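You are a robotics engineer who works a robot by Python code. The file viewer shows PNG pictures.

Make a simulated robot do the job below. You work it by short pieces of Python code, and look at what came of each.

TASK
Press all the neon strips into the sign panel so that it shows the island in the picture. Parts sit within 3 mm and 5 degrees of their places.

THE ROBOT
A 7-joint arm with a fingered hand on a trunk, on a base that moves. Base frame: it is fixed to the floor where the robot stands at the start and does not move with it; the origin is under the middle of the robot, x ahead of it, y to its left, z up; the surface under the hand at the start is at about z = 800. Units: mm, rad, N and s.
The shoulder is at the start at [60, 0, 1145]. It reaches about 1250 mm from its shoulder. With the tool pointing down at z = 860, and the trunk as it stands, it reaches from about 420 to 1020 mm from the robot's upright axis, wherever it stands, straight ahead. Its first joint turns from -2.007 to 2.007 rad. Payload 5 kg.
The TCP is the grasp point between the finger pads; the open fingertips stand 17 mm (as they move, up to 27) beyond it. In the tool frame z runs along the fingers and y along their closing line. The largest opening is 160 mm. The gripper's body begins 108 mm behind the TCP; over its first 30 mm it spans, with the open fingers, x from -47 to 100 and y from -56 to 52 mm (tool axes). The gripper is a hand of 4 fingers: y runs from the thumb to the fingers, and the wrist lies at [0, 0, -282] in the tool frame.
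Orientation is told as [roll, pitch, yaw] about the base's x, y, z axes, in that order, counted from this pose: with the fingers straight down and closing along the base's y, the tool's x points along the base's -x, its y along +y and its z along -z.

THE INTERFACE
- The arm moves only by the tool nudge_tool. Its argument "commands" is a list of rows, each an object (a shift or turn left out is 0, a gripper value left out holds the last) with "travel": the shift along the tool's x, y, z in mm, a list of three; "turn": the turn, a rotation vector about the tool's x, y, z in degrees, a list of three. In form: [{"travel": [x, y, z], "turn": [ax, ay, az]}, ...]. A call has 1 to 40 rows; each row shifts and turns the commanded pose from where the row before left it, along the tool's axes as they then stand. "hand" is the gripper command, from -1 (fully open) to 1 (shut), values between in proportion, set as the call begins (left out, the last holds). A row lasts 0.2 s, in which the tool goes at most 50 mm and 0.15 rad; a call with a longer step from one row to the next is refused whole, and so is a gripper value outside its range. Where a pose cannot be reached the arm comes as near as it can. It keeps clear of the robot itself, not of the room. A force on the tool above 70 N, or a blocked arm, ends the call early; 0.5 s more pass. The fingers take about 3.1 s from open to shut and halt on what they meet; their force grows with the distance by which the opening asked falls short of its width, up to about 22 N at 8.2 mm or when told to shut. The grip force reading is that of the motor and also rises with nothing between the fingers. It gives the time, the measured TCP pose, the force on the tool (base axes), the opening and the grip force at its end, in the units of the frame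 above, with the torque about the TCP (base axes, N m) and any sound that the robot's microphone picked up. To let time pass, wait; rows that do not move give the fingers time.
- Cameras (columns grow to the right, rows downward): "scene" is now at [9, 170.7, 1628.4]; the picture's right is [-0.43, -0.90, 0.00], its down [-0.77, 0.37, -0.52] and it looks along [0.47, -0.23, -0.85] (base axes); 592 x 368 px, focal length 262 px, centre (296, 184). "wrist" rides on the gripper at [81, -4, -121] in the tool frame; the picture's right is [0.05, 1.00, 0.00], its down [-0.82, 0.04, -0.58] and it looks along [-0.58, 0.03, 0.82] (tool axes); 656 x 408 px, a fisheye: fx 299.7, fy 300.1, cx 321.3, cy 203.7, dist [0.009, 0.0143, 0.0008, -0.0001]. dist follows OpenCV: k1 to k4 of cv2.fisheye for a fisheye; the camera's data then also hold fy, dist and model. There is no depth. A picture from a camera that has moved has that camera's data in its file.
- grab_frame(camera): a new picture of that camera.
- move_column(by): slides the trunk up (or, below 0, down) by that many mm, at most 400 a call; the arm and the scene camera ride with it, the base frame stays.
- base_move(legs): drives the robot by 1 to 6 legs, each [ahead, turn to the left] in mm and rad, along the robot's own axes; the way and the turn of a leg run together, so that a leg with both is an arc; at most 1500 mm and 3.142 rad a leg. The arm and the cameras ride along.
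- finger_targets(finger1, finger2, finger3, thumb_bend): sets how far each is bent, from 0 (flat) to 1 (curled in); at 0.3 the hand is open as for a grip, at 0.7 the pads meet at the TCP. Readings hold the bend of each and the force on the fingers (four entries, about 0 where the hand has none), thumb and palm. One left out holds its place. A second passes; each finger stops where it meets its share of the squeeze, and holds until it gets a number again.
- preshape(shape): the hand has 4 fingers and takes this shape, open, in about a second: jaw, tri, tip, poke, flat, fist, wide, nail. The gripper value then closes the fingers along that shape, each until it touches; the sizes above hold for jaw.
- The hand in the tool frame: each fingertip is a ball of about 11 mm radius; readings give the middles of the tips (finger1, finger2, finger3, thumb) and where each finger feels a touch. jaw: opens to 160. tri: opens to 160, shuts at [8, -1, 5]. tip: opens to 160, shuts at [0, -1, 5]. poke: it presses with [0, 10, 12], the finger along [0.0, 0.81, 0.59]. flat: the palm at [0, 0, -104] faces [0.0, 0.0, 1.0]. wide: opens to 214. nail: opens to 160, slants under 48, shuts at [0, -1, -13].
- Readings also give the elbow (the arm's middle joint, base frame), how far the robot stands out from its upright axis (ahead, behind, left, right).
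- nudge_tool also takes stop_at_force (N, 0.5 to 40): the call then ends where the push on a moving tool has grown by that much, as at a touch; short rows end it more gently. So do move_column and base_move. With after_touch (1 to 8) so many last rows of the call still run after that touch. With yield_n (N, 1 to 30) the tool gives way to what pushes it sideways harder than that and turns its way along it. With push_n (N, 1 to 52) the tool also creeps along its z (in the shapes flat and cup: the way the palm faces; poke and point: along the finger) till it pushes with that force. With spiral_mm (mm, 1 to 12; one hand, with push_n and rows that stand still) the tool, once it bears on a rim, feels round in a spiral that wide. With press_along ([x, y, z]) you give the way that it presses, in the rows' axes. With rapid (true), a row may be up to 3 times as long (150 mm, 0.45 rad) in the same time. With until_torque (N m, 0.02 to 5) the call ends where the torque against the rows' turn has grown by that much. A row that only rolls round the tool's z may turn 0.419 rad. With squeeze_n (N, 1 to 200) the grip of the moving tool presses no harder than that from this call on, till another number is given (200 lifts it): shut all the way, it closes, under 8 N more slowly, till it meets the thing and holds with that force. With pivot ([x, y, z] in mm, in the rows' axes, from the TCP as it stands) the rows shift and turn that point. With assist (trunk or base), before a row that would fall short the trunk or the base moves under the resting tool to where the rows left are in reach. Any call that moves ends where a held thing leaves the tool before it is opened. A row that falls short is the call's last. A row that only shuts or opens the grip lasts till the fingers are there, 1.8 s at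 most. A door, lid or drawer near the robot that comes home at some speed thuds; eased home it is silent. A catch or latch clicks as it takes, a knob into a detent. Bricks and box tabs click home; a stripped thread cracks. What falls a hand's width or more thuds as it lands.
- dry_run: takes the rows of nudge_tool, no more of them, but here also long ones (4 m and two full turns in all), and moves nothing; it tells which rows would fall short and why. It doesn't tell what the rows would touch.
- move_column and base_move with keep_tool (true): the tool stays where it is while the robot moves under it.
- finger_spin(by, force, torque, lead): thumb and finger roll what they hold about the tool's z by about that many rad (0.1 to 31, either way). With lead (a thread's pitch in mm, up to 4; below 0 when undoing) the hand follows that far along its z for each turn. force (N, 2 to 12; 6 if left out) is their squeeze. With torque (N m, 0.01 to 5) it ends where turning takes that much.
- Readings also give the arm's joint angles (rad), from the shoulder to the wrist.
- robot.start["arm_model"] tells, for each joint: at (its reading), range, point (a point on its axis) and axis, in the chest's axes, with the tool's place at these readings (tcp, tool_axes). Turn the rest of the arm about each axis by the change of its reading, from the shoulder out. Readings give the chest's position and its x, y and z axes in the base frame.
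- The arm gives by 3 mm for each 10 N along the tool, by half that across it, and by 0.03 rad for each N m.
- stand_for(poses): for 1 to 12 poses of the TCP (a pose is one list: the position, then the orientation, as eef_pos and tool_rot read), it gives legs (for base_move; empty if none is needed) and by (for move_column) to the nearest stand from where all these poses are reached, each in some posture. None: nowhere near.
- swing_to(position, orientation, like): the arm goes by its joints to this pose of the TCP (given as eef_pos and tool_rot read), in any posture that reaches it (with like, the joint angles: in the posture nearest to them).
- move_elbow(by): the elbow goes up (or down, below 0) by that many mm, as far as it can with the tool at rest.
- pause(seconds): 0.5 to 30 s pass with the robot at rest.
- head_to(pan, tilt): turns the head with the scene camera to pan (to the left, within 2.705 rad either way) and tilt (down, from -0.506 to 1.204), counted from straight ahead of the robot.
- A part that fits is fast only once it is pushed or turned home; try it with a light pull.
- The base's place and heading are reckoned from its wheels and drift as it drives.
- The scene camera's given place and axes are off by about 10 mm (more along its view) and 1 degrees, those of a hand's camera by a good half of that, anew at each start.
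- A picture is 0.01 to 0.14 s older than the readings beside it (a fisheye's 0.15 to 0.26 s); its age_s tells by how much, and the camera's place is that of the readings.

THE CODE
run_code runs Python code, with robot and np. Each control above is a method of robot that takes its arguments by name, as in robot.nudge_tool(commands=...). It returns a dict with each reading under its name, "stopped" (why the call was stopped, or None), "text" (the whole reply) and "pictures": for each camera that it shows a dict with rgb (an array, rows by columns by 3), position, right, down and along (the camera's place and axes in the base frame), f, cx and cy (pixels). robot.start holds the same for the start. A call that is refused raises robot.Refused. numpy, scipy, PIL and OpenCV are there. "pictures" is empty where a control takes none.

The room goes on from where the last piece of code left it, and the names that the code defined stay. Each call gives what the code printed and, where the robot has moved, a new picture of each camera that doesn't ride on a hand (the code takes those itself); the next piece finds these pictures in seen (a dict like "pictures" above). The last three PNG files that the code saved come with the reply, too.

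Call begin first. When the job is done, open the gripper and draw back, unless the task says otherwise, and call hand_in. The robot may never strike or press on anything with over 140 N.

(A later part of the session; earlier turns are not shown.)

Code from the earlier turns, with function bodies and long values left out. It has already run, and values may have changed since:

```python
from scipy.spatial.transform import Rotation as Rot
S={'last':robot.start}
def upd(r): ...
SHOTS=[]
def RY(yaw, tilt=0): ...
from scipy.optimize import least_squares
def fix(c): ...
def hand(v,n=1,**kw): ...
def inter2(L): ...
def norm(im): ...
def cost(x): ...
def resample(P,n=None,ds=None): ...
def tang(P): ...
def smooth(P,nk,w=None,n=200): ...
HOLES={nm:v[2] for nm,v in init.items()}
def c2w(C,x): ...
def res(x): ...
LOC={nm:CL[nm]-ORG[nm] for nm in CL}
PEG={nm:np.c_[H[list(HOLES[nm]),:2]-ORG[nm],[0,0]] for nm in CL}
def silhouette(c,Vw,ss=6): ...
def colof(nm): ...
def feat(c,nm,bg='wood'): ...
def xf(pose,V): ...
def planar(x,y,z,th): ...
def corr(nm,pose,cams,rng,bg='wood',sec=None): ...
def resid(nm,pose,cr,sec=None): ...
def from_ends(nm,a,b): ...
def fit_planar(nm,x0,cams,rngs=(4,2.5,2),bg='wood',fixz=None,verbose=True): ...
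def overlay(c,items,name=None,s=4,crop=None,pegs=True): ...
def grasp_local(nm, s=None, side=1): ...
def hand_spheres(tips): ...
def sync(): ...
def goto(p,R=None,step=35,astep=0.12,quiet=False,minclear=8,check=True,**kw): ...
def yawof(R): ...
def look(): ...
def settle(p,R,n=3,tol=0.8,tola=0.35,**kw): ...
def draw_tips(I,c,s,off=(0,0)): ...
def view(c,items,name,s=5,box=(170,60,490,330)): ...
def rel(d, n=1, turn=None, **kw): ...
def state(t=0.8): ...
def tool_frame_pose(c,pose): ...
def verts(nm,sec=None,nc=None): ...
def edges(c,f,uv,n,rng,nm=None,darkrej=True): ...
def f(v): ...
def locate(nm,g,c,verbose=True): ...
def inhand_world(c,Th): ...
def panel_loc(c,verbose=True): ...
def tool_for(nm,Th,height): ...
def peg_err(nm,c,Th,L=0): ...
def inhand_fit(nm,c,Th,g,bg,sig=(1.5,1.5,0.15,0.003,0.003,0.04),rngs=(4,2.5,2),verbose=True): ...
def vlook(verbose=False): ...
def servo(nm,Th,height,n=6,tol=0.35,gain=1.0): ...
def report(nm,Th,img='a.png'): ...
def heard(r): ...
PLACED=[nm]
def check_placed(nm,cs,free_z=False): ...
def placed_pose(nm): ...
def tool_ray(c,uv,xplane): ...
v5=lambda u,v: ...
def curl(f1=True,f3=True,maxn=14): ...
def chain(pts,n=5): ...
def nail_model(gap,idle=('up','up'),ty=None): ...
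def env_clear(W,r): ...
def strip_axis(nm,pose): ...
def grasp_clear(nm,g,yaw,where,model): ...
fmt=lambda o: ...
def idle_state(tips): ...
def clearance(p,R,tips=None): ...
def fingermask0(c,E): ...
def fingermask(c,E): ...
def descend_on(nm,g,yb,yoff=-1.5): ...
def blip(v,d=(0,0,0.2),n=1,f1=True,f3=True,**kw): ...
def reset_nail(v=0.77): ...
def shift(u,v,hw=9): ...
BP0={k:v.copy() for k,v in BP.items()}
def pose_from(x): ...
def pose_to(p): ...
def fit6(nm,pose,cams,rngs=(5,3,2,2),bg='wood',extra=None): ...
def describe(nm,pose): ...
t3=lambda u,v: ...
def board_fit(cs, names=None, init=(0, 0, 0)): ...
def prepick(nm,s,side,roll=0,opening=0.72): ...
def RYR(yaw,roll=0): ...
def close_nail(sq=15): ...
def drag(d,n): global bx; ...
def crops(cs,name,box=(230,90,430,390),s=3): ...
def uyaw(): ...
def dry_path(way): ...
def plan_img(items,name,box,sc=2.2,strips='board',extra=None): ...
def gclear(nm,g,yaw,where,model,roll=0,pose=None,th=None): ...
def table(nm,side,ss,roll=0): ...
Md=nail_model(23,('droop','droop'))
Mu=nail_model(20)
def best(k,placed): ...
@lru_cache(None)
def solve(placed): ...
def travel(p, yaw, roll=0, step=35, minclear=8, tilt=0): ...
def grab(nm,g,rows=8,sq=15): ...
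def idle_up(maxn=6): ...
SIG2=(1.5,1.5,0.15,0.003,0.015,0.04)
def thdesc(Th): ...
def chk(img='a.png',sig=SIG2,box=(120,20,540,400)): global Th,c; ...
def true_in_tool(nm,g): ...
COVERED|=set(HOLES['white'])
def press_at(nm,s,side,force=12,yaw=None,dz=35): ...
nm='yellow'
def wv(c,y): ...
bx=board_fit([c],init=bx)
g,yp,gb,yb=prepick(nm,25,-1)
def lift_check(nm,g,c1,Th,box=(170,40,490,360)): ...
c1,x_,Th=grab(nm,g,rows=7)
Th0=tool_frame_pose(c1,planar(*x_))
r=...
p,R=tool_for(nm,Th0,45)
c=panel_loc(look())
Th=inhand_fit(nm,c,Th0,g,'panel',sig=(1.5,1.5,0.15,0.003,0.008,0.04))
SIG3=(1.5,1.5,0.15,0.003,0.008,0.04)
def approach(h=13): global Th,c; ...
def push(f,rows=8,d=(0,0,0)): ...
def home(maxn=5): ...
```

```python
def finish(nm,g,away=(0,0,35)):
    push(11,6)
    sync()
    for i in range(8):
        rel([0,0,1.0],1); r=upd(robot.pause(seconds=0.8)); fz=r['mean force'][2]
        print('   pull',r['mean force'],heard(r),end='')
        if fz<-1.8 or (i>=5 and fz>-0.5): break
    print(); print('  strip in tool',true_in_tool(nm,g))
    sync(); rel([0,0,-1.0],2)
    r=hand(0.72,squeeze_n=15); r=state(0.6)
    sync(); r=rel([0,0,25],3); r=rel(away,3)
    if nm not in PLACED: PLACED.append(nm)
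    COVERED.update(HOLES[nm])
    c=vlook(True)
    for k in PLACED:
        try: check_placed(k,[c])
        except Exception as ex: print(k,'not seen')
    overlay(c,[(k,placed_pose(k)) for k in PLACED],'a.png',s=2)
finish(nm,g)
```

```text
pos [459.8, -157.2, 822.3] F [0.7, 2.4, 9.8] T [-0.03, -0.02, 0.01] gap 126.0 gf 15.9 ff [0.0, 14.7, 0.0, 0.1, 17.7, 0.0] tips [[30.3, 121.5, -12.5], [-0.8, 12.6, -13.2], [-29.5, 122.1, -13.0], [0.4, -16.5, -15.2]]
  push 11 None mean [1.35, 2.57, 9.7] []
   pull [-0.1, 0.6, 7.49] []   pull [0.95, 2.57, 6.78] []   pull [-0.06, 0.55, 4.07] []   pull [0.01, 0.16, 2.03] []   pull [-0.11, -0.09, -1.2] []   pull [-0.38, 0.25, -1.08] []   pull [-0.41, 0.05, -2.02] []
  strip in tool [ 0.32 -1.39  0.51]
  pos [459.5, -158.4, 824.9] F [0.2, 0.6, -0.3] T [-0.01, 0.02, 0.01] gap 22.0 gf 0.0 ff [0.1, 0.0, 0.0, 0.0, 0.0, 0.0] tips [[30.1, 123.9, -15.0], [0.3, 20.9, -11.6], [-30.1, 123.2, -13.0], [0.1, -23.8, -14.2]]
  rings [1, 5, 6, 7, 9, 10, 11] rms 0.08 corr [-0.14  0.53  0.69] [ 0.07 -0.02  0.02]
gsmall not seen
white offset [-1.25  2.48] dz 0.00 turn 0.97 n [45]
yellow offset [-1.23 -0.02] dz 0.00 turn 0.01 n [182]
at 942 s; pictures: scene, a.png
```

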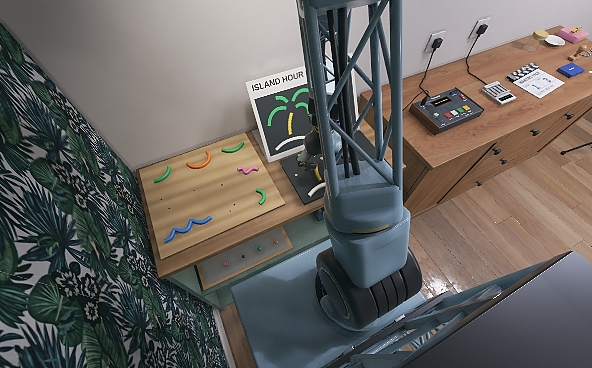

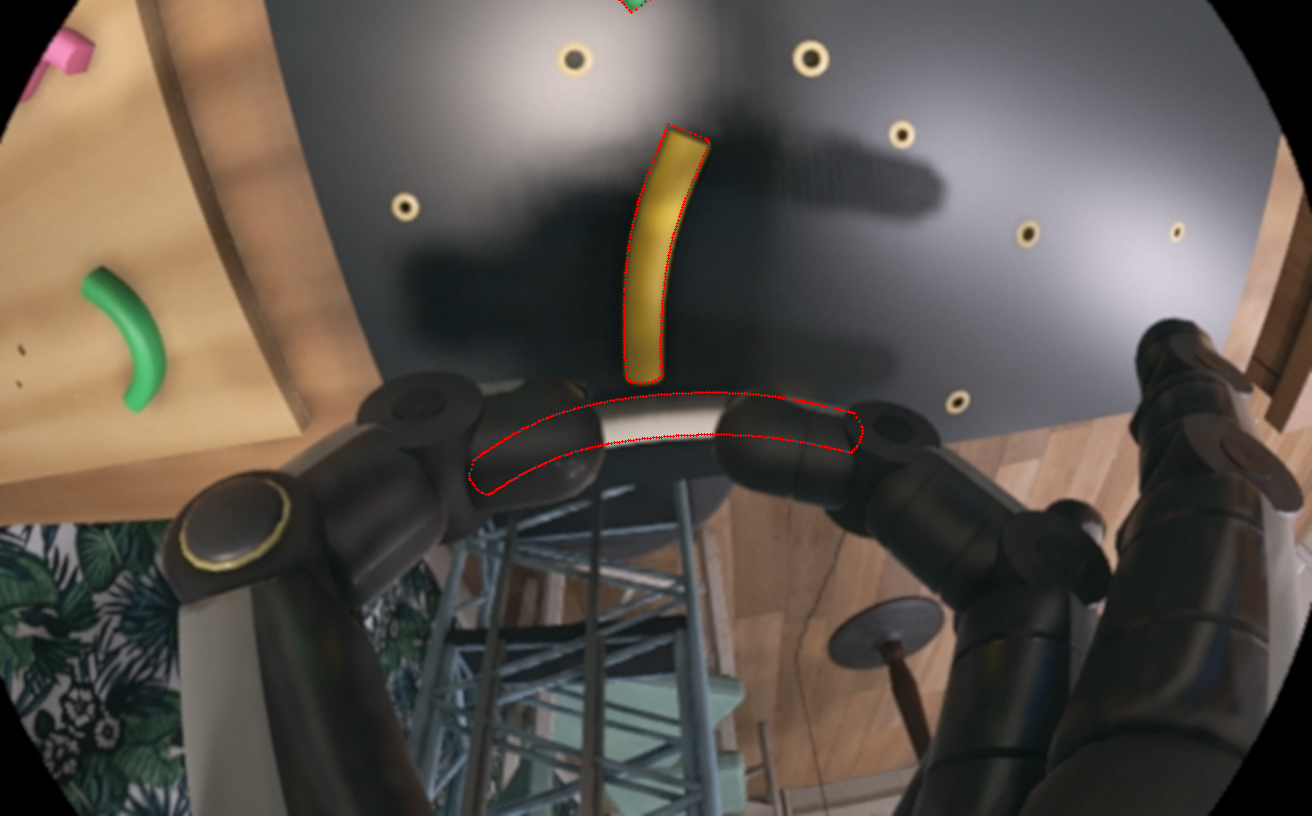

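```python
def selfclear(nm,s,side,gap=0):
    g_,yp_=grasp_local(nm,s,side); R=RY(yp_); p=np.r_[g_,0]-R@np.array([0,-1.5,0])
    A=np.c_[LOC[nm],np.full(len(LOC[nm]),6.3)]; out=[]
    for ch in ([(0,11.5+gap,-12,10.5),(0,38+gap,-17.5,10.5)],[(0,-16.5-gap,-14,12.5),(0,-40-gap,-19.2,12.5)]):
        M=np.array(chain(ch)); W=M[:,:3]@R.T+p
        D=np.linalg.norm(W[:,None]-A[None],axis=2)-M[:,3:]-5.7
        i=int(s*2); out.append(D.min()-D[0,i])
    return out
def kink(k,s,w=12):
    C=LOC[k]; i=int(s*2); t1=C[i]-C[i-w]; t2=C[i+w]-C[i]; return np.degrees(np.arctan2(t1[0]*t2[1]-t1[1]*t2[0],t1@t2))
for side in(-1,1):
  for s in range(60,125,5):
    g_,yp_=grasp_local('blue',s,side); a=gclear('blue',g_,yp_,'board',Md); b=gclear('blue',g_,yp_,'panel',Mu)
    print(side,s,'yp %.0f'%yp_,'kink %.0f'%kink('blue',s),'self',np.round(selfclear('blue',s,side),1),'PICK',fmt(a),'PLACE',fmt({k:v for k,v in b.items() if k in PLACED+['card']}),'g',g_.round(0))
print(LOC['blue'].mean(0))
```

```text
-1 60 yp 37 kink 1 self [-2.9  0. ] PICK {'left': -13} PLACE {} g [14. 29.]
-1 65 yp 40 kink 7 self [0. 0.] PICK {'left': -5} PLACE {} g [10. 26.]
-1 70 yp 49 kink 13 self [0. 0.] PICK {} PLACE {} g [ 6. 22.]
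-1 75 yp 62 kink 17 self [0. 0.] PICK {} PLACE {} g [ 3. 18.]
-1 80 yp 76 kink 17 self [ 0. -0.] PICK {} PLACE {} g [ 1. 13.]
-1 85 yp 90 kink 18 self [0. 0.] PICK {} PLACE {} g [1. 8.]
-1 90 yp 106 kink 20 self [0. 0.] PICK {} PLACE {} g [1. 3.]
-1 95 yp 123 kink 18 self [ 0. -0.] PICK {} PLACE {} g [ 4. -1.]
-1 100 yp 135 kink 12 self [ 0. -0.] PICK {} PLACE {} g [ 7. -5.]
-1 105 yp 142 kink 6 self [0. 0.] PICK {} PLACE {} g [11. -8.]
-1 110 yp 145 kink 0 self [-4.  0.] PICK {} PLACE {} g [ 15. -11.]
-1 115 yp 141 kink -20 self [-6.2  0. ] PICK {} PLACE {} g [ 19. -14.]
-1 120 yp 104 kink -63 self [-3.7  0. ] PICK {} PLACE {} g [ 22. -18.]
1 60 yp -143 kink 1 self [ 0.  -4.4] PICK {} PLACE {} g [14. 29.]
1 65 yp -140 kink 7 self [0. 0.] PICK {} PLACE {} g [10. 26.]
1 70 yp -131 kink 13 self [0. 0.] PICK {} PLACE {} g [ 6. 22.]
1 75 yp -118 kink 17 self [0. 0.] PICK {} PLACE {} g [ 3. 18.]
1 80 yp -104 kink 17 self [-0.  0.] PICK {} PLACE {} g [ 1. 13.]
1 85 yp -90 kink 18 self [0. 0.] PICK {} PLACE {} g [1. 8.]
1 90 yp -74 kink 20 self [0. 0.] PICK {} PLACE {} g [1. 3.]
1 95 yp -57 kink 18 self [0. 0.] PICK {} PLACE {} g [ 4. -1.]
1 100 yp -45 kink 12 self [-0.  0.] PICK {} PLACE {} g [ 7. -5.]
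1 105 yp -38 kink 6 self [ 0.  -1.1] PICK {} PLACE {} g [11. -8.]
1 110 yp -35 kink 0 self [ 0.  -5.5] PICK {} PLACE {} g [ 15. -11.]
1 115 yp -39 kink -20 self [ 0.  -7.6] PICK {} PLACE {} g [ 19. -14.]
1 120 yp -76 kink -63 self [ 0.  -4.5] PICK {} PLACE {} g [ 22. -18.]
[7.39 0.79]
at 942 s; pictures: none, as the robot has not moved
```

```python
def go_pick(name,s,side,wind=0,opening=0.72,via=(490,80,910),yoff=-1.5,box=(120,0,540,400)):
    global nm,g,yp,gb,yb,bx,c,x_
    nm=name; g,yp,gb,yb=prepick(nm,s,side); yb+=wind
    if via is not None:
        sync(); rel([0,0,max(0,905-S['cmd'][0][2])+0.1],2)
        travel(via,uyaw()); travel(via,yb)
    reset_nail(opening)
    travel(gb+[0,0,70],yb)
    c=look(); bx=board_fit([c],names=[k for k in BP0 if k not in PLACED+MOVED],init=bx); g,yp,gb,_=prepick(nm,s,side)
    c,x_=descend_on(nm,g,yb,yoff=yoff); print(S['last']['stands out'])
    view(c,[(nm,planar(*x_))],'a.png',s=3,box=box)
MOVED=[]
go_pick('blue',95,-1)
```

```text
blue grasp [469.14 316.28 812.  ] yawp 122.5 yawb 129.6 pick {} place {}
at [491.5, 79.5, 909.0] uyaw -189.9 q [-0.616, 0.401, -0.48, 2.372, 0.412, 0.449, 1.536] None
at [488.9, 81.7, 909.6] uyaw 130.1 q [0.63, 0.557, 0.948, 2.374, -0.857, 0.607, -2.84] None
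at [462.9, 315.9, 881.5] uyaw 129.9 q [0.04, 0.695, 0.859, 2.192, -0.894, 0.672, -2.372] None
  board shift [-2.39 -0.58  0.05] mad 0.29 {'blue': 246, 'gmid': 16}
blue grasp [469.59 317.33 812.  ] yawp 122.5 yawb 129.6 pick {} place {}
  pose [465.96 318.05 812.     7.02] grasp point in tool [ 3.92 -6.21 70.52]
  pose [465.97 318.01 812.     6.78] grasp point in tool [-0.07  0.17 31.34]
  pose [465.33 319.11 812.     6.72] grasp point in tool [-0.31  0.17 14.56]
  pose [465.58 318.62 812.     6.65] grasp point in tool [-0.15 -2.05 15.14]
  pose [465.59 318.5  812.     6.69] grasp point in tool [-0.13 -1.97 15.09]
  pos [469.2, 316.6, 814.7] F [0.2, 0.4, -0.1] T [-0.03, -0.02, 0.02] gap 22.5 gf 0.0 ff [0.0, 0.0, 0.1, 0.0, 0.1, 0.0] tips [[30.3, 125.5, -15.0], [0.1, 22.1, -12.6], [-30.5, 124.6, -15.4], [0.4, -23.4, -13.9]]
  pose [465.2  318.99 812.     6.48] grasp point in tool [-1.17 -1.35  3.21]
  pos [469.5, 316.3, 809.4] F [-0.6, -0.3, 4.4] T [-0.02, 0.02, 0.04] gap 22.5 gf 0.0 ff [0.0, 2.7, 0.1, 0.0, 1.1, 0.1] tips [[30.3, 125.5, -15.0], [0.1, 22.1, -12.6], [-30.5, 124.6, -15.4], [0.4, -23.4, -13.9]]
[None, [-0.8, 18.0, -1.0], None, [-0.3, -24.3, -1.1]]
  pose [466.39 318.57 812.     6.81] grasp point in tool [-0.37 -1.47 -2.3 ]
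[549.0, 310.0, 385.0, 350.0]
at 977 s; pictures: scene, a.png
```

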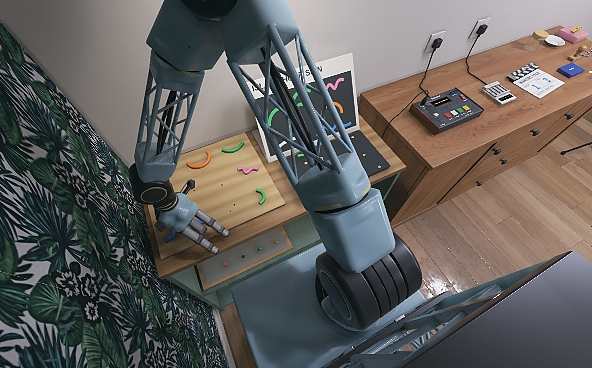

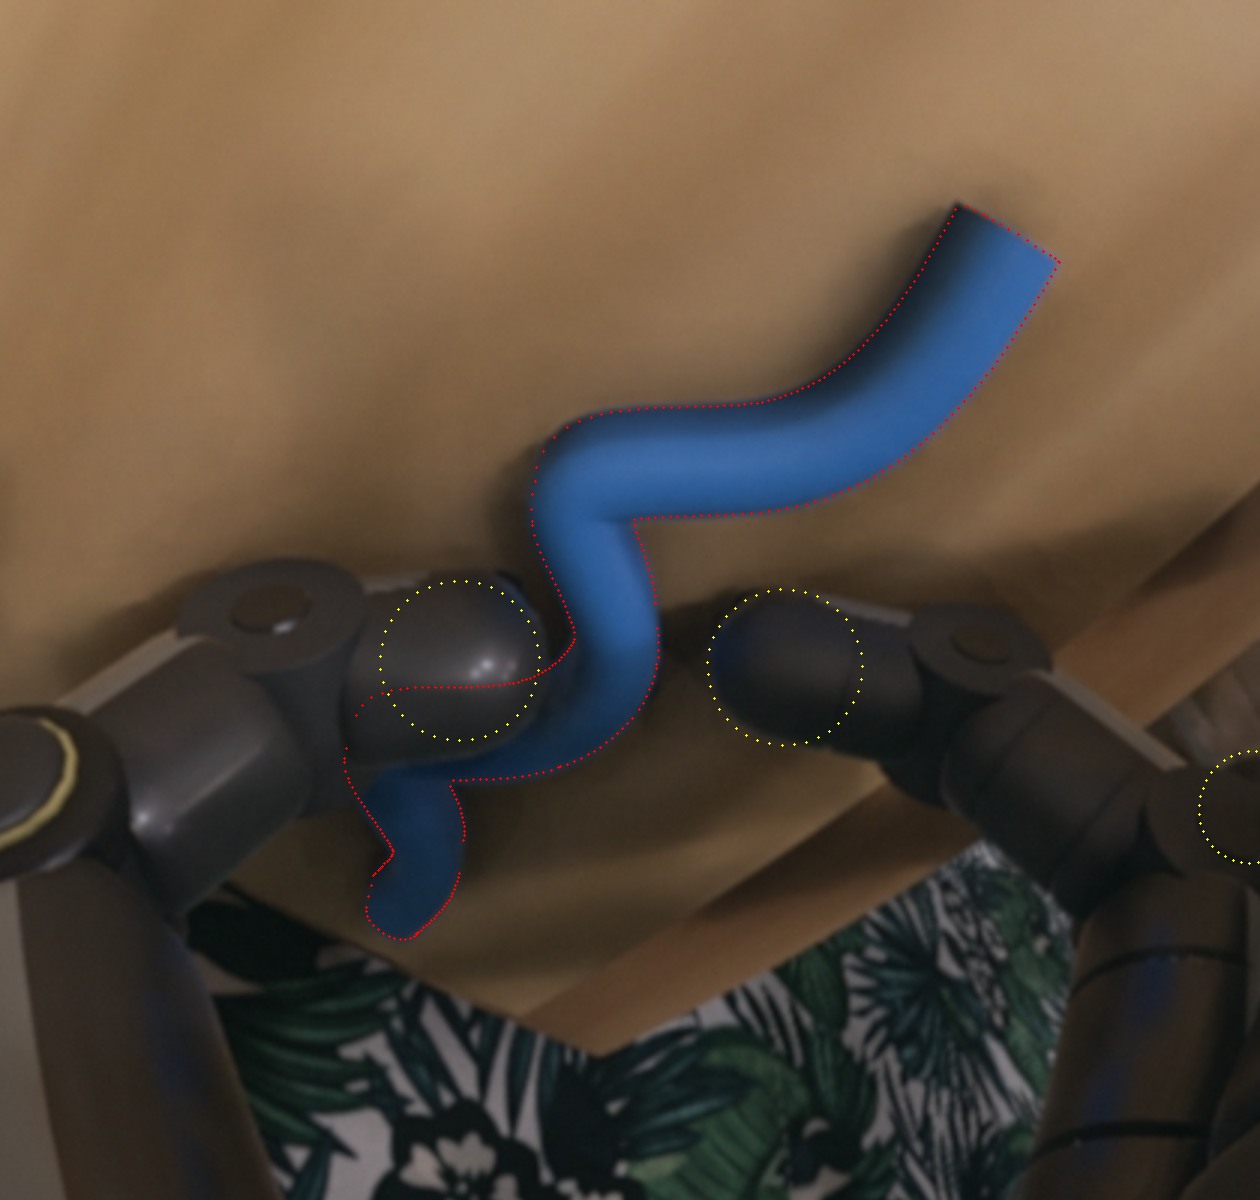

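```python
c1,x_,Th0=grab(nm,g,rows=8); print(S['last'].get('touch'))
Th=lift_check(nm,g,c1,Th0,box=(170,30,520,350))
```

```text
closed: gap 6.6 ff [3.5, 11.0, 2.0, 0.0, 14.8, 0.1] tips [[29.5, 109.1, -3.3], [0.6, 11.7, -12.4], [-29.8, 102.1, 1.3], [-0.2, -18.0, -14.5]] F [-0.8, -0.2, 4.5] None
  pose [465.72 318.03 812.     6.73] grasp point in tool [-0.52 -0.86 -2.28]
[[35.3, 101.1, -0.5], [1.2, 4.0, -8.9], [-30.3, 100.6, 11.1], [-6.0, -9.4, -3.3]]
None [0.5, -0.3, 0.1] [0.1, 11.6, 0.1, 0.0, 12.6, 0.0]
idle 1 [0.0, 0.74, 0.01, 0.59] [[30.4, 125.9, -15.6], [0.1, 12.1, -12.0], [-29.8, 125.7, -15.5], [-0.4, -18.3, -12.8]] [0.0, 12.0, 0.0, 0.0, 12.9, 0.0] 12.1
  in hand: n 248 mad 0.30 shift [-0.13 -0.42  0.86] turn [-1.8   3.56 -1.01] grow 0.50
  strip up in tool [0.06 0.02 1.  ] g [-0.16 -1.03 -1.44]
at 985 s; pictures: scene, a.png, b.png
```

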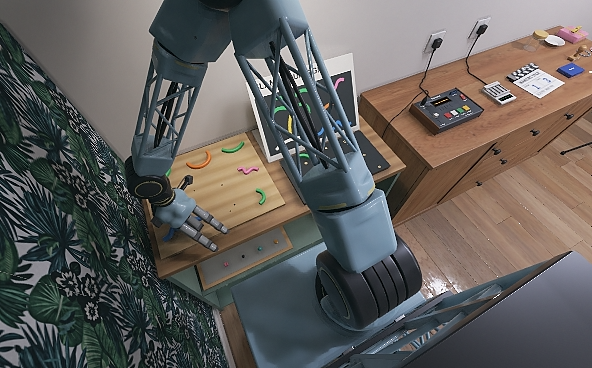

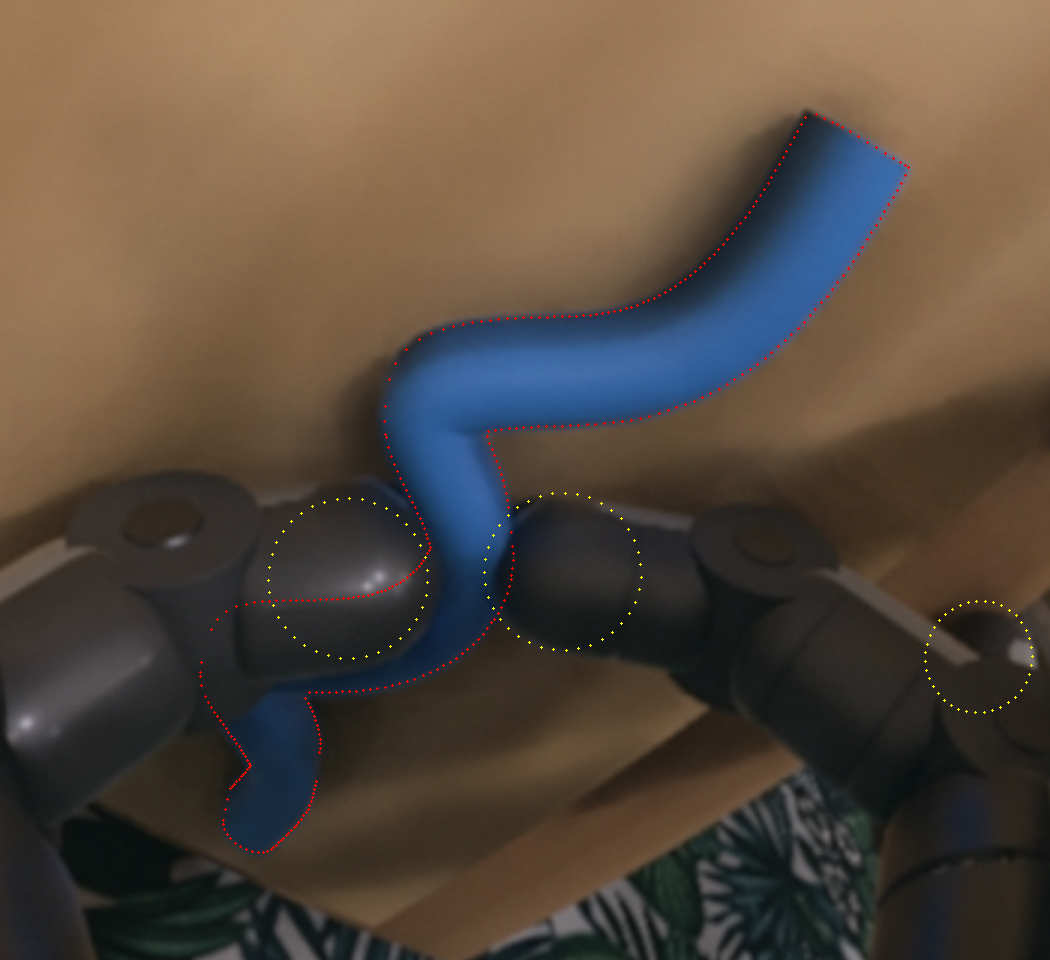

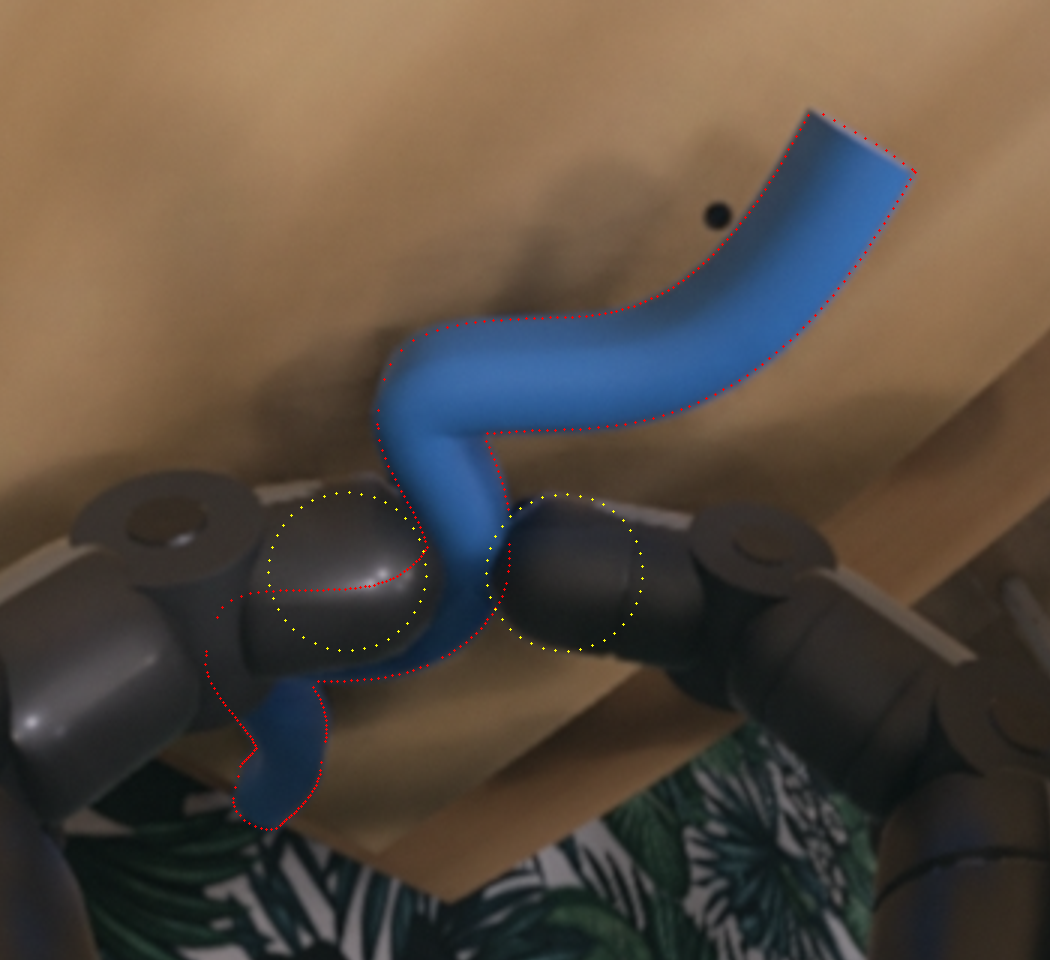

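```python
SIGF=(1.5,1.5,0.8,0.04,0.04,0.04)
c=look(); Th=inhand_fit(nm,c,Th,g,'wood',sig=SIGF); thdesc(Th)
sync(); rel([0,0,75],5)
travel([490,90,915],110,step=25)
c=look(); Th=inhand_fit(nm,c,Th,g,'wood',sig=SIGF); thdesc(Th)
travel([490,60,915],-170,step=25)
c=look(); Th=inhand_fit(nm,c,Th,g,'wood',sig=SIGF); thdesc(Th)
view(c,[(nm,inhand_world(c,Th))],'a.png',s=3,box=(170,30,520,350))
p,R=tool_for(nm,Th,45); print(p,yawof(R),R[:,2])
```

```text
in hand: n 254 mad 0.23 shift [-0.15 -0.27  0.25] turn [-2.32 -1.09  0.02] grow 0.70
  strip up in tool [0.04 0.06 1.  ] g [-0.46 -0.98 -1.2 ]
at [488.2, 89.1, 916.4] uyaw 110.2 q [0.56, 0.496, 0.878, 2.377, -0.77, 0.56, -2.553] None
  in hand: n 239 mad 0.39 shift [ 0.23 -0.01  0.12] turn [-0.34 -0.18 -0.25] grow 0.42
  strip up in tool [0.04 0.07 1.  ] g [-0.25 -0.94 -1.09]
at [490.3, 60.6, 912.1] uyaw -170.1 q [-0.447, 0.365, -0.349, 2.384, 0.316, 0.429, 1.229] None
  in hand: n 217 mad 0.44 shift [-0.06  0.36  0.48] turn [-0.27 -1.53  0.3 ] grow 0.63
  strip up in tool [0.01 0.08 1.  ] g [-0.53 -0.54 -0.6 ]
[ 402.69 -331.35  868.89] 121.00982204406627 [ 0.06  0.05 -1.  ]
at 1001 s; pictures: scene, a.png
```

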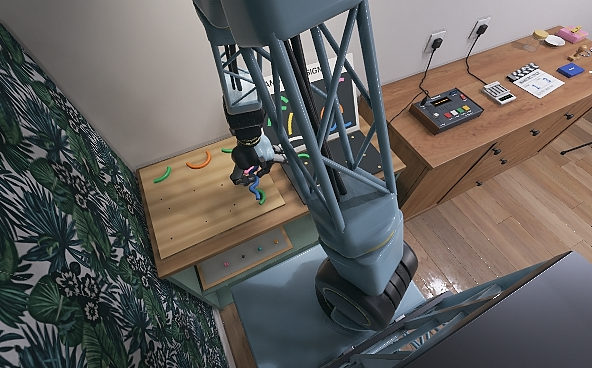

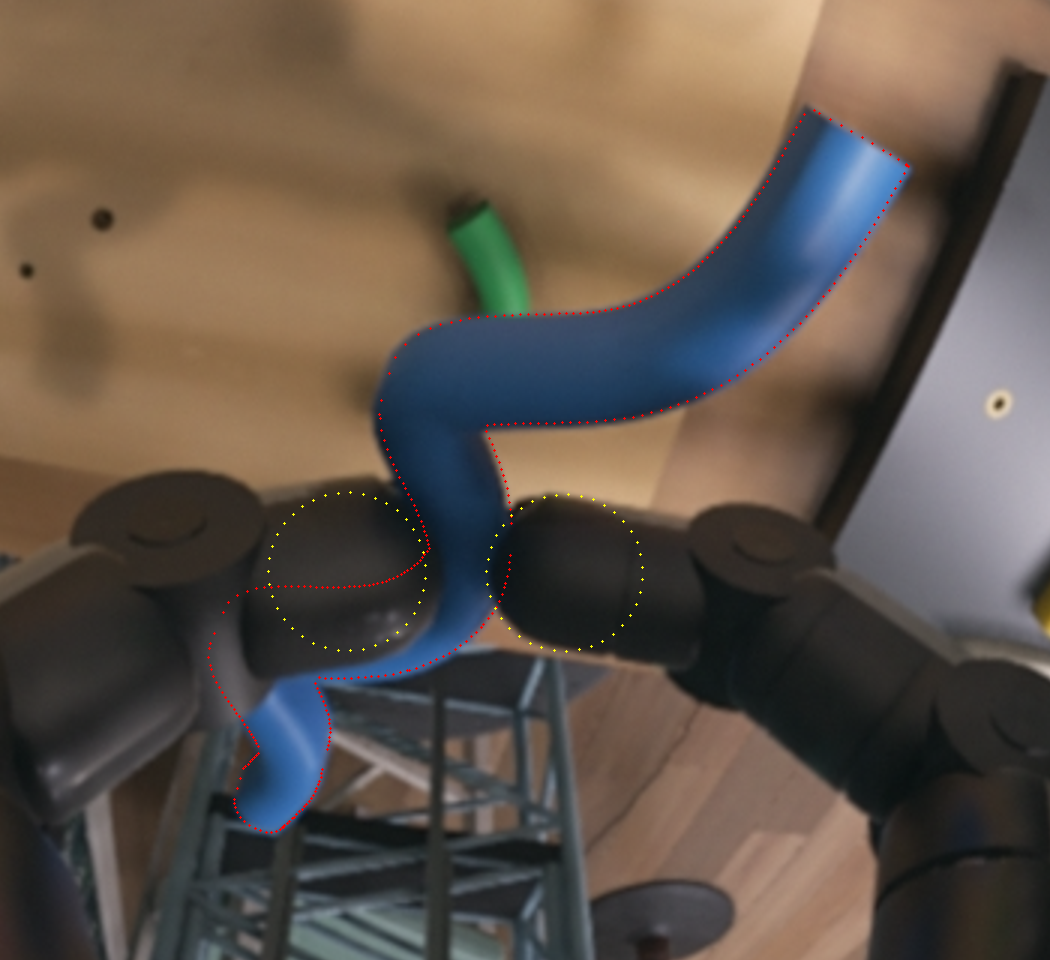

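```python
def diff_fit(nm,c1,Th0,c2,Th,g,bg1='wood',bg2='wood',sig=(1.5,1.5,0.8,0.05,0.05,0.05)):
    V=verts(nm); nr=V.shape[1]
    cr1=corr(nm,inhand_world(c1,Th0),[c1],2.5,bg1); r1=resid(nm,inhand_world(c1,Th0),cr1); _,i1,n1,E1=cr1[0]
    P1=V.reshape(-1,3)[i1]
    piv=Th0[0]@np.r_[g,8]+Th0[1]; sig=np.array(sig)
    def mk(x):
        dR=Rot.from_rotvec(x[3:6]*sig[3:]).as_matrix(); return dR@Th0[0],dR@(Th0[1]-piv)+piv+x[:3]*sig[:3]
    cur_=Th; x=np.zeros(7)
    for it in range(3):
        cr=corr(nm,inhand_world(c2,cur_),[c2],2.5,bg2); _,i2,n2,E2=cr[0]; P2=V.reshape(-1,3)[i2]
        W=np.exp(-((P2[:,None,:2]-P1[None,:,:2])**2).sum(2)/(2*1.5**2))*((n2@n1.T)>0.85); ok=W.sum(1)>0.3
        b=(W@r1)/np.maximum(W.sum(1),1e-9)
        s=least_squares(lambda x:np.r_[((resid(nm,inhand_world(c2,mk(x)),cr)-b)[ok]+x[6]*0.15)/0.4,x],x,loss='soft_l1',f_scale=0.6); x=s.x; cur_=mk(x)
    C=np.linalg.inv(s.jac.T@s.jac)
    print('  diff n',ok.sum(),'mad %.2f'%(0.4*np.median(np.abs(s.fun[:-7]))),'shift',x[:3]*sig[:3],'turn',np.degrees(x[3:6]*sig[3:]),'+-',np.degrees(np.sqrt(np.diag(C))[3:6]*sig[3:]),'grow %.2f'%(x[6]*0.15))
    return cur_
for k in (-4,-3,-2,-1):
    T_=diff_fit(nm,c1,Th0,fix(SHOTS[k]),Th,g); thdesc(T_); print('   tips',xf(T_,PEG[nm]-[0,0,8]).round(1).tolist())
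    if k==-3: Thb=T_
```

```text
diff n 256 mad 0.17 shift [-0.38 -0.51  1.38] turn [-3.89  2.8  -1.13] +- [0.38 0.21 0.05] grow 0.35
  strip up in tool [0.05 0.06 1.  ] g [-0.51 -0.83 -0.93]
   tips [[-51.0, -30.0, 11.3], [45.2, 34.1, 2.7]]
  diff n 255 mad 0.17 shift [-0.39 -0.52  1.4 ] turn [-3.95  2.78 -1.13] +- [0.36 0.2  0.05] grow 0.35
  strip up in tool [0.05 0.06 1.  ] g [-0.52 -0.84 -0.91]
   tips [[-51.1, -30.0, 11.4], [45.2, 34.1, 2.7]]
  diff n 236 mad 0.26 shift [-0.14 -0.54  1.45] turn [-4.39  2.55 -1.4 ] +- [0.46 0.27 0.06] grow 0.07
  strip up in tool [0.04 0.07 1.  ] g [-0.3  -0.79 -0.86]
   tips [[-51.0, -29.6, 11.4], [45.6, 34.0, 2.7]]
  diff n 219 mad 0.30 shift [-0.19 -0.09  1.95] turn [-4.02  1.2  -1.13] +- [0.5  0.28 0.06] grow 0.26
  strip up in tool [0.02 0.06 1.  ] g [-0.54 -0.4  -0.36]
   tips [[-51.4, -29.6, 10.6], [45.1, 34.6, 4.5]]
at 1001 s; pictures: none, as the robot has not moved
```

```python
Th=Thb
p,R=tool_for(nm,Th,45); print(p,yawof(R),R[:,2])
travel([440,-150,915],-215,step=25)
travel(p+[0,0,35],yawof(R)-360,step=25)
goto(p,R,step=12)
c=panel_loc(look()); T_=inhand_fit(nm,c,Th,g,'panel',sig=SIG3); thdesc(T_); print('   tips',xf(T_,PEG[nm]-[0,0,8]).round(1).tolist())
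T2=diff_fit(nm,c1,Th0,c,Th,g,bg2='panel'); thdesc(T2); print('   tips',xf(T2,PEG[nm]-[0,0,8]).round(1).tolist())
print(S['last']['joint angles'])
view(c,[(nm,inhand_world(c,T_))],'a.png',s=3,box=(120,0,540,400))
```

```text
[ 402.42 -331.45  868.55] 120.91742429829812 [ 0.03  0.07 -1.  ]
at [438.3, -149.6, 916.5] uyaw -215.0 q [-0.15, 0.361, -0.583, 2.44, 0.468, 0.445, 1.349] None
at [400.7, -330.3, 904.5] uyaw -239.1 q [0.208, 0.499, -0.648, 2.288, 0.606, 0.524, 1.269] None
t 1006.2 pos [403.6, -329.9, 866.8] rot [-0.058, -0.046, 2.112] F [0.4, 0.3, -0.1] T [0.0, 0.03, 0.0] gap 133.0 gf 11.6 stop None {}
  rings [0, 5, 6, 7, 10, 11, 12, 15, 16] rms 0.11 corr [-0.45 -0.44  0.33] [ 0.05 -0.01  0.  ]
  in hand: n 257 mad 0.28 shift [ 0.38 -0.24 -0.  ] turn [ 0.02 -0.59 -0.5 ] grow 0.83
  strip up in tool [0.04 0.06 1.  ] g [-0.22 -1.08 -0.91]
   tips [[-51.1, -29.8, 10.8], [45.8, 33.5, 3.2]]
  diff n 254 mad 0.25 shift [-0.18 -0.55  1.87] turn [-3.73  2.46 -1.63] +- [0.51 0.26 0.06] grow 0.58
  strip up in tool [0.04 0.06 1.  ] g [-0.35 -0.9  -0.43]
   tips [[-51.2, -29.6, 11.4], [45.7, 33.7, 3.6]]
[0.356, 0.56, -0.524, 2.271, 0.723, 0.522, 1.131]
at 1007 s; pictures: scene, a.png
```

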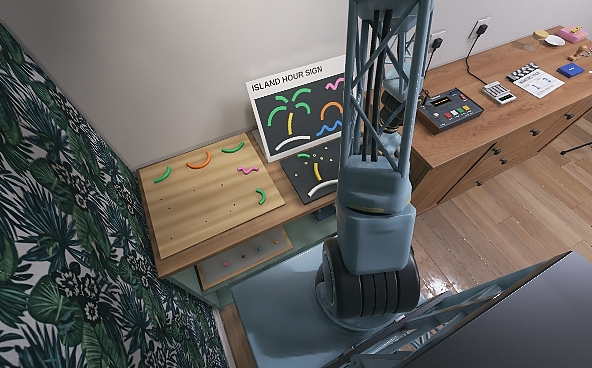

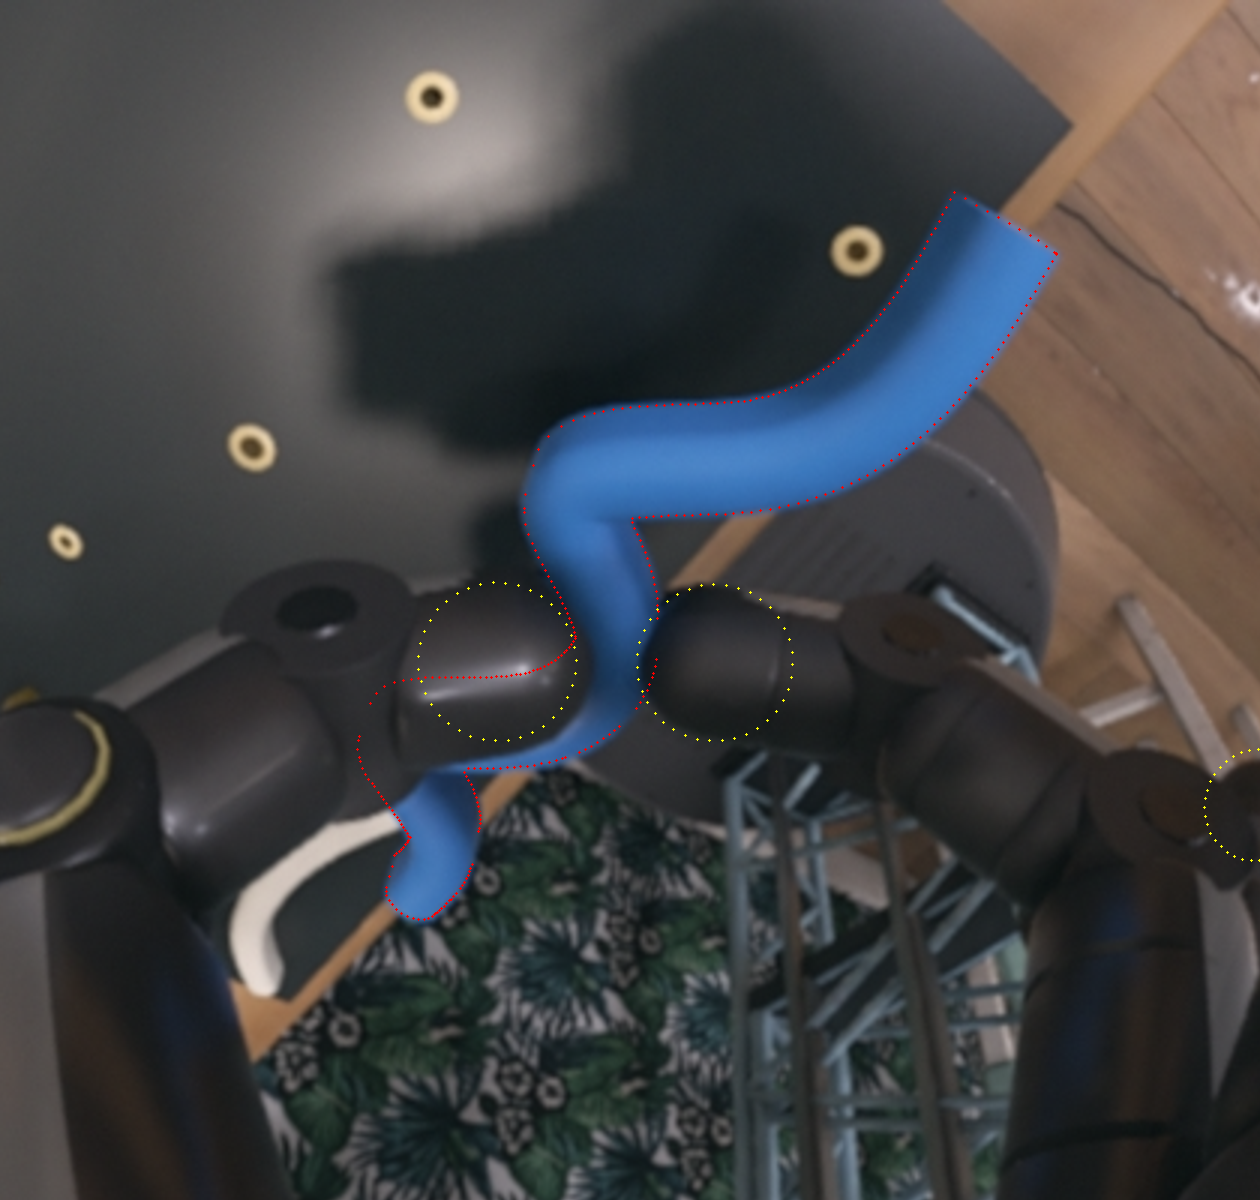

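```python
Th=T_
approach()
F,h_=push(3,8); e=chk(sig=SIG3,box=(120,0,540,400))
```

```text
rings [5, 6, 7, 10, 12, 15, 16] rms 0.09 corr [1.29 0.36 0.07] [ 0.  0. -0.]
  in hand: n 259 mad 0.33 shift [ 0.04 -0.05  0.03] turn [-0.    0.09  0.07] grow 0.82
  strip up in tool [0.04 0.06 1.  ] g [-0.17 -1.13 -0.89]
  servo 0 peg err [-0.1  -0.43 -0.25 -0.43] h 23.0 ang [ 0.12 -0.06 -0.07]
  servo 1 peg err [ 0.3  -1.17  0.15 -1.17] h 12.7 ang [ 0.13 -0.09 -0.08]
  servo 2 peg err [ 0.02 -0.68 -0.12 -0.68] h 13.2 ang [ 0.12 -0.09 -0.07]
  servo 3 peg err [-0.61  0.13 -0.8   0.14] h 13.0 ang [-0.3   0.2  -0.09]
  servo 4 peg err [ 0.15 -0.17  1.04 -0.21] h 13.7 ang [ 0.13 -0.07  0.44]
  servo 5 peg err [ 0.12 -0.05 -0.05 -0.04] h 13.3 ang [ 0.11 -0.05 -0.08]
[0.422, 0.614, -0.449, 2.272, 0.805, 0.457, 1.056] [[29.9, 127.4, -17.1], [0.1, 12.1, -12.0], [-29.8, 125.7, -15.5], [-0.4, -18.3, -12.8]]
  pos [402.4, -331.0, 829.4] F [-1.0, 0.0, 0.0] T [-0.03, 0.0, 0.01] gap 133.0 gf 11.8 ff [0.0, 12.0, 0.0, 0.0, 12.3, 0.0] tips [[29.9, 127.4, -17.1], [0.1, 12.1, -12.0], [-29.8, 125.7, -15.5], [-0.4, -18.3, -12.8]]
  push 3 None mean [0.01, -0.06, 0.02] []
  in hand: n 256 mad 0.28 shift [-0.08  0.09 -0.04] turn [-0.01  0.06  0.05] grow 0.93
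  strip up in tool [0.04 0.06 1.  ] g [-0.24 -1.04 -0.92]
  peg err [0.6  0.66 0.28 0.68] h [6.44 6.33] tcp [ 402.52 -330.66  829.93]
at 1018 s; pictures: scene, a.png
```

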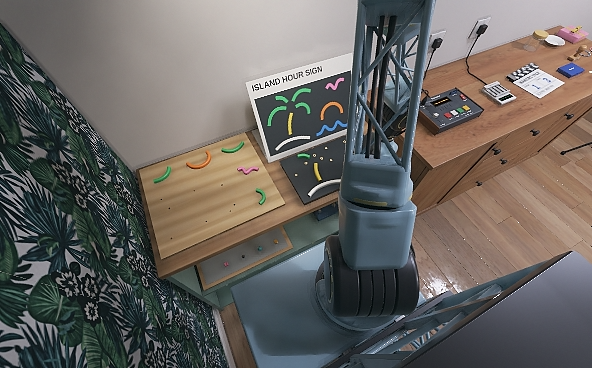

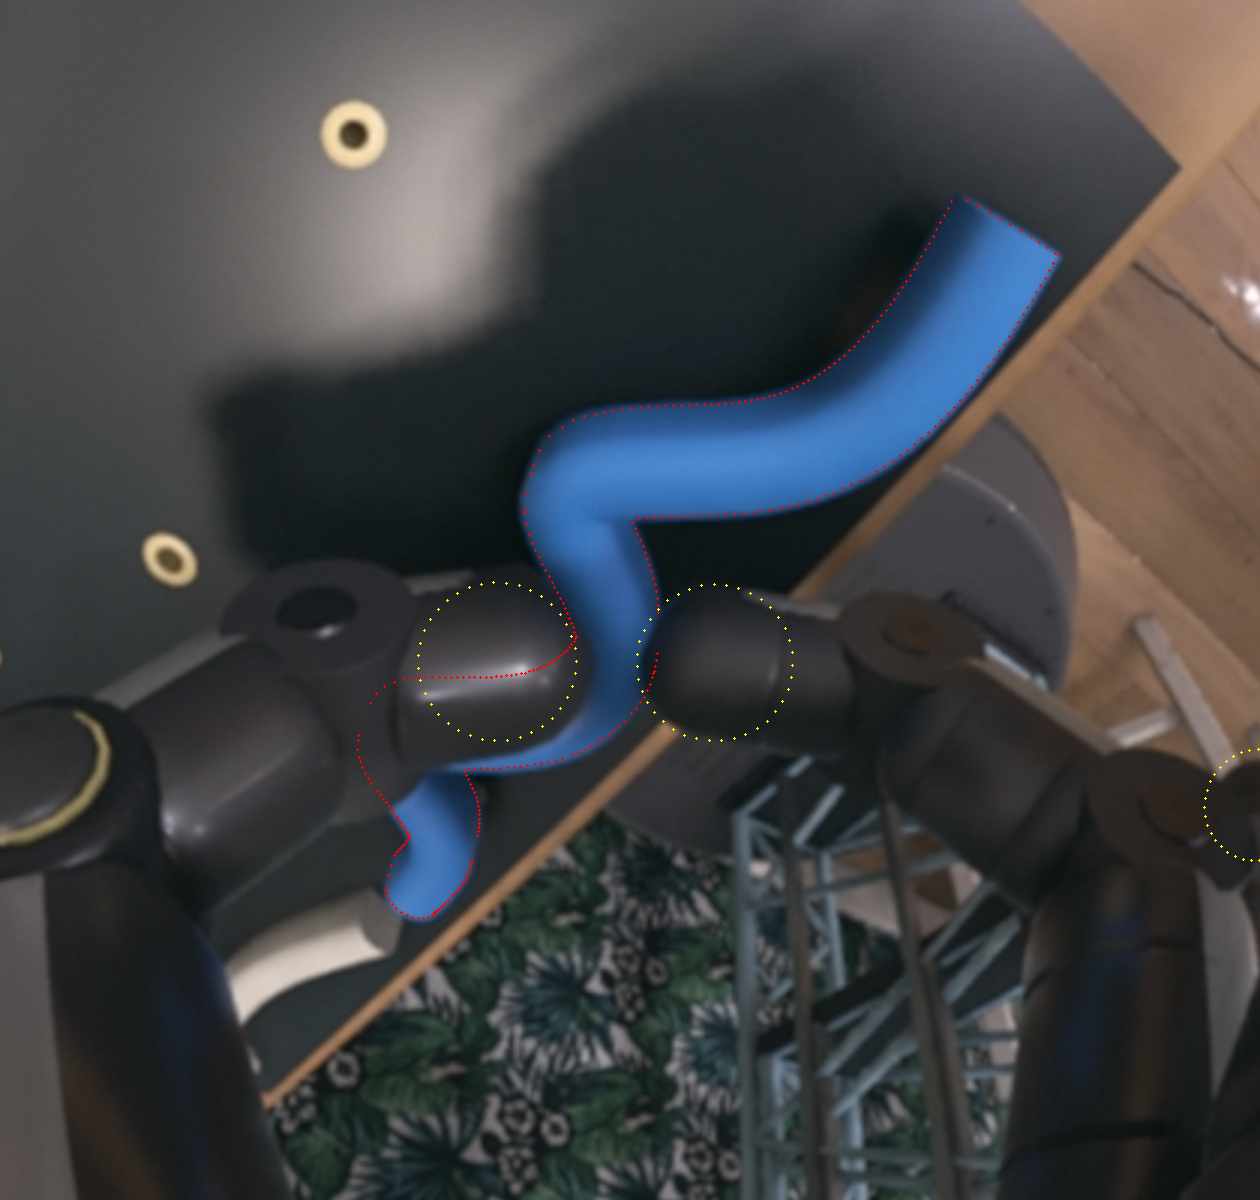

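```python
F,h_=push(3,6,(-0.4,-0.6,0)); e=chk(sig=SIG2,box=(120,0,540,400))
```

```text
pos [401.9, -331.7, 825.5] F [-0.4, 0.2, 0.9] T [-0.01, 0.01, -0.06] gap 133.0 gf 13.2 ff [0.1, 12.7, 0.0, 0.1, 13.3, 0.0] tips [[29.9, 127.4, -17.1], [0.1, 12.1, -12.0], [-29.8, 125.7, -15.5], [-0.4, -18.3, -12.8]]
  push 3 None mean [-0.72, 0.47, 0.54] []
  in hand: n 253 mad 0.26 shift [-0.13  0.03  0.02] turn [-0.09  1.42 -0.12] grow 0.87
  strip up in tool [0.07 0.06 1.  ] g [-0.17 -1.01 -0.92]
  peg err [ 0.31 -0.01 -0.05  0.03] h [1.7  4.11] tcp [ 402.12 -331.07  826.53]
at 1021 s; pictures: scene, a.png
```

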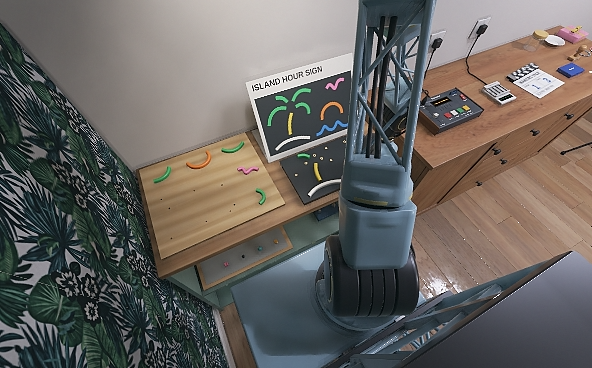

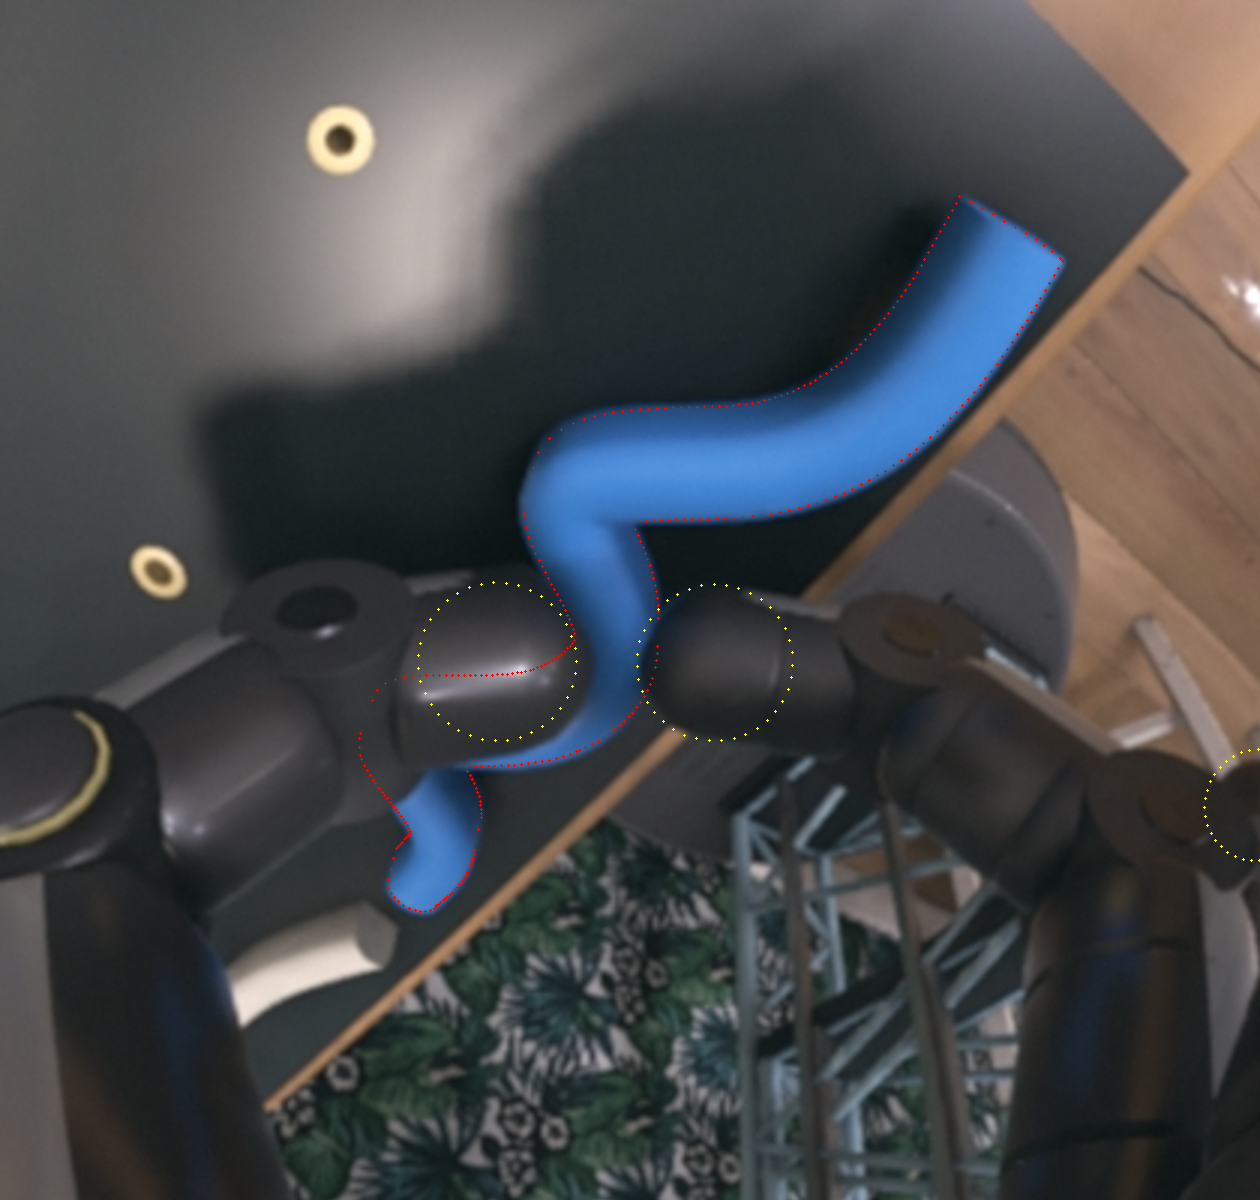

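```python
print(home()); e=chk(sig=SIG2,box=(120,0,540,400))
```

```text
pos [402.7, -330.5, 823.5] F [-1.1, 0.8, 2.8] T [0.01, -0.02, -0.03] gap 132.7 gf 13.5 ff [0.1, 13.7, 0.0, 0.0, 14.2, 0.0] tips [[29.9, 127.4, -17.1], [0.1, 12.1, -12.0], [-29.8, 125.7, -15.5], [0.2, -16.8, -14.2]]
  push 4 None mean [-0.8, 0.37, 3.2] ['heard: snap']
  in hand: n 258 mad 0.23 shift [ 0.04  0.29 -0.28] turn [ 0.08 -1.47  0.06] grow 0.88
  strip up in tool [0.04 0.06 1.  ] g [-0.33 -0.73 -1.18]
  peg err [-0.15  0.32 -0.32  0.33] h [0.59 0.34] tcp [ 402.18 -330.91  823.77]
True
  in hand: n 255 mad 0.28 shift [ 0.01  0.01 -0.03] turn [ 0.04 -0.   -0.  ] grow 0.86
  strip up in tool [0.04 0.06 1.  ] g [-0.32 -0.72 -1.22]
  peg err [-0.14  0.32 -0.31  0.33] h [0.64 0.35] tcp [ 402.18 -330.9   823.77]
at 1025 s; pictures: scene, a.png
```

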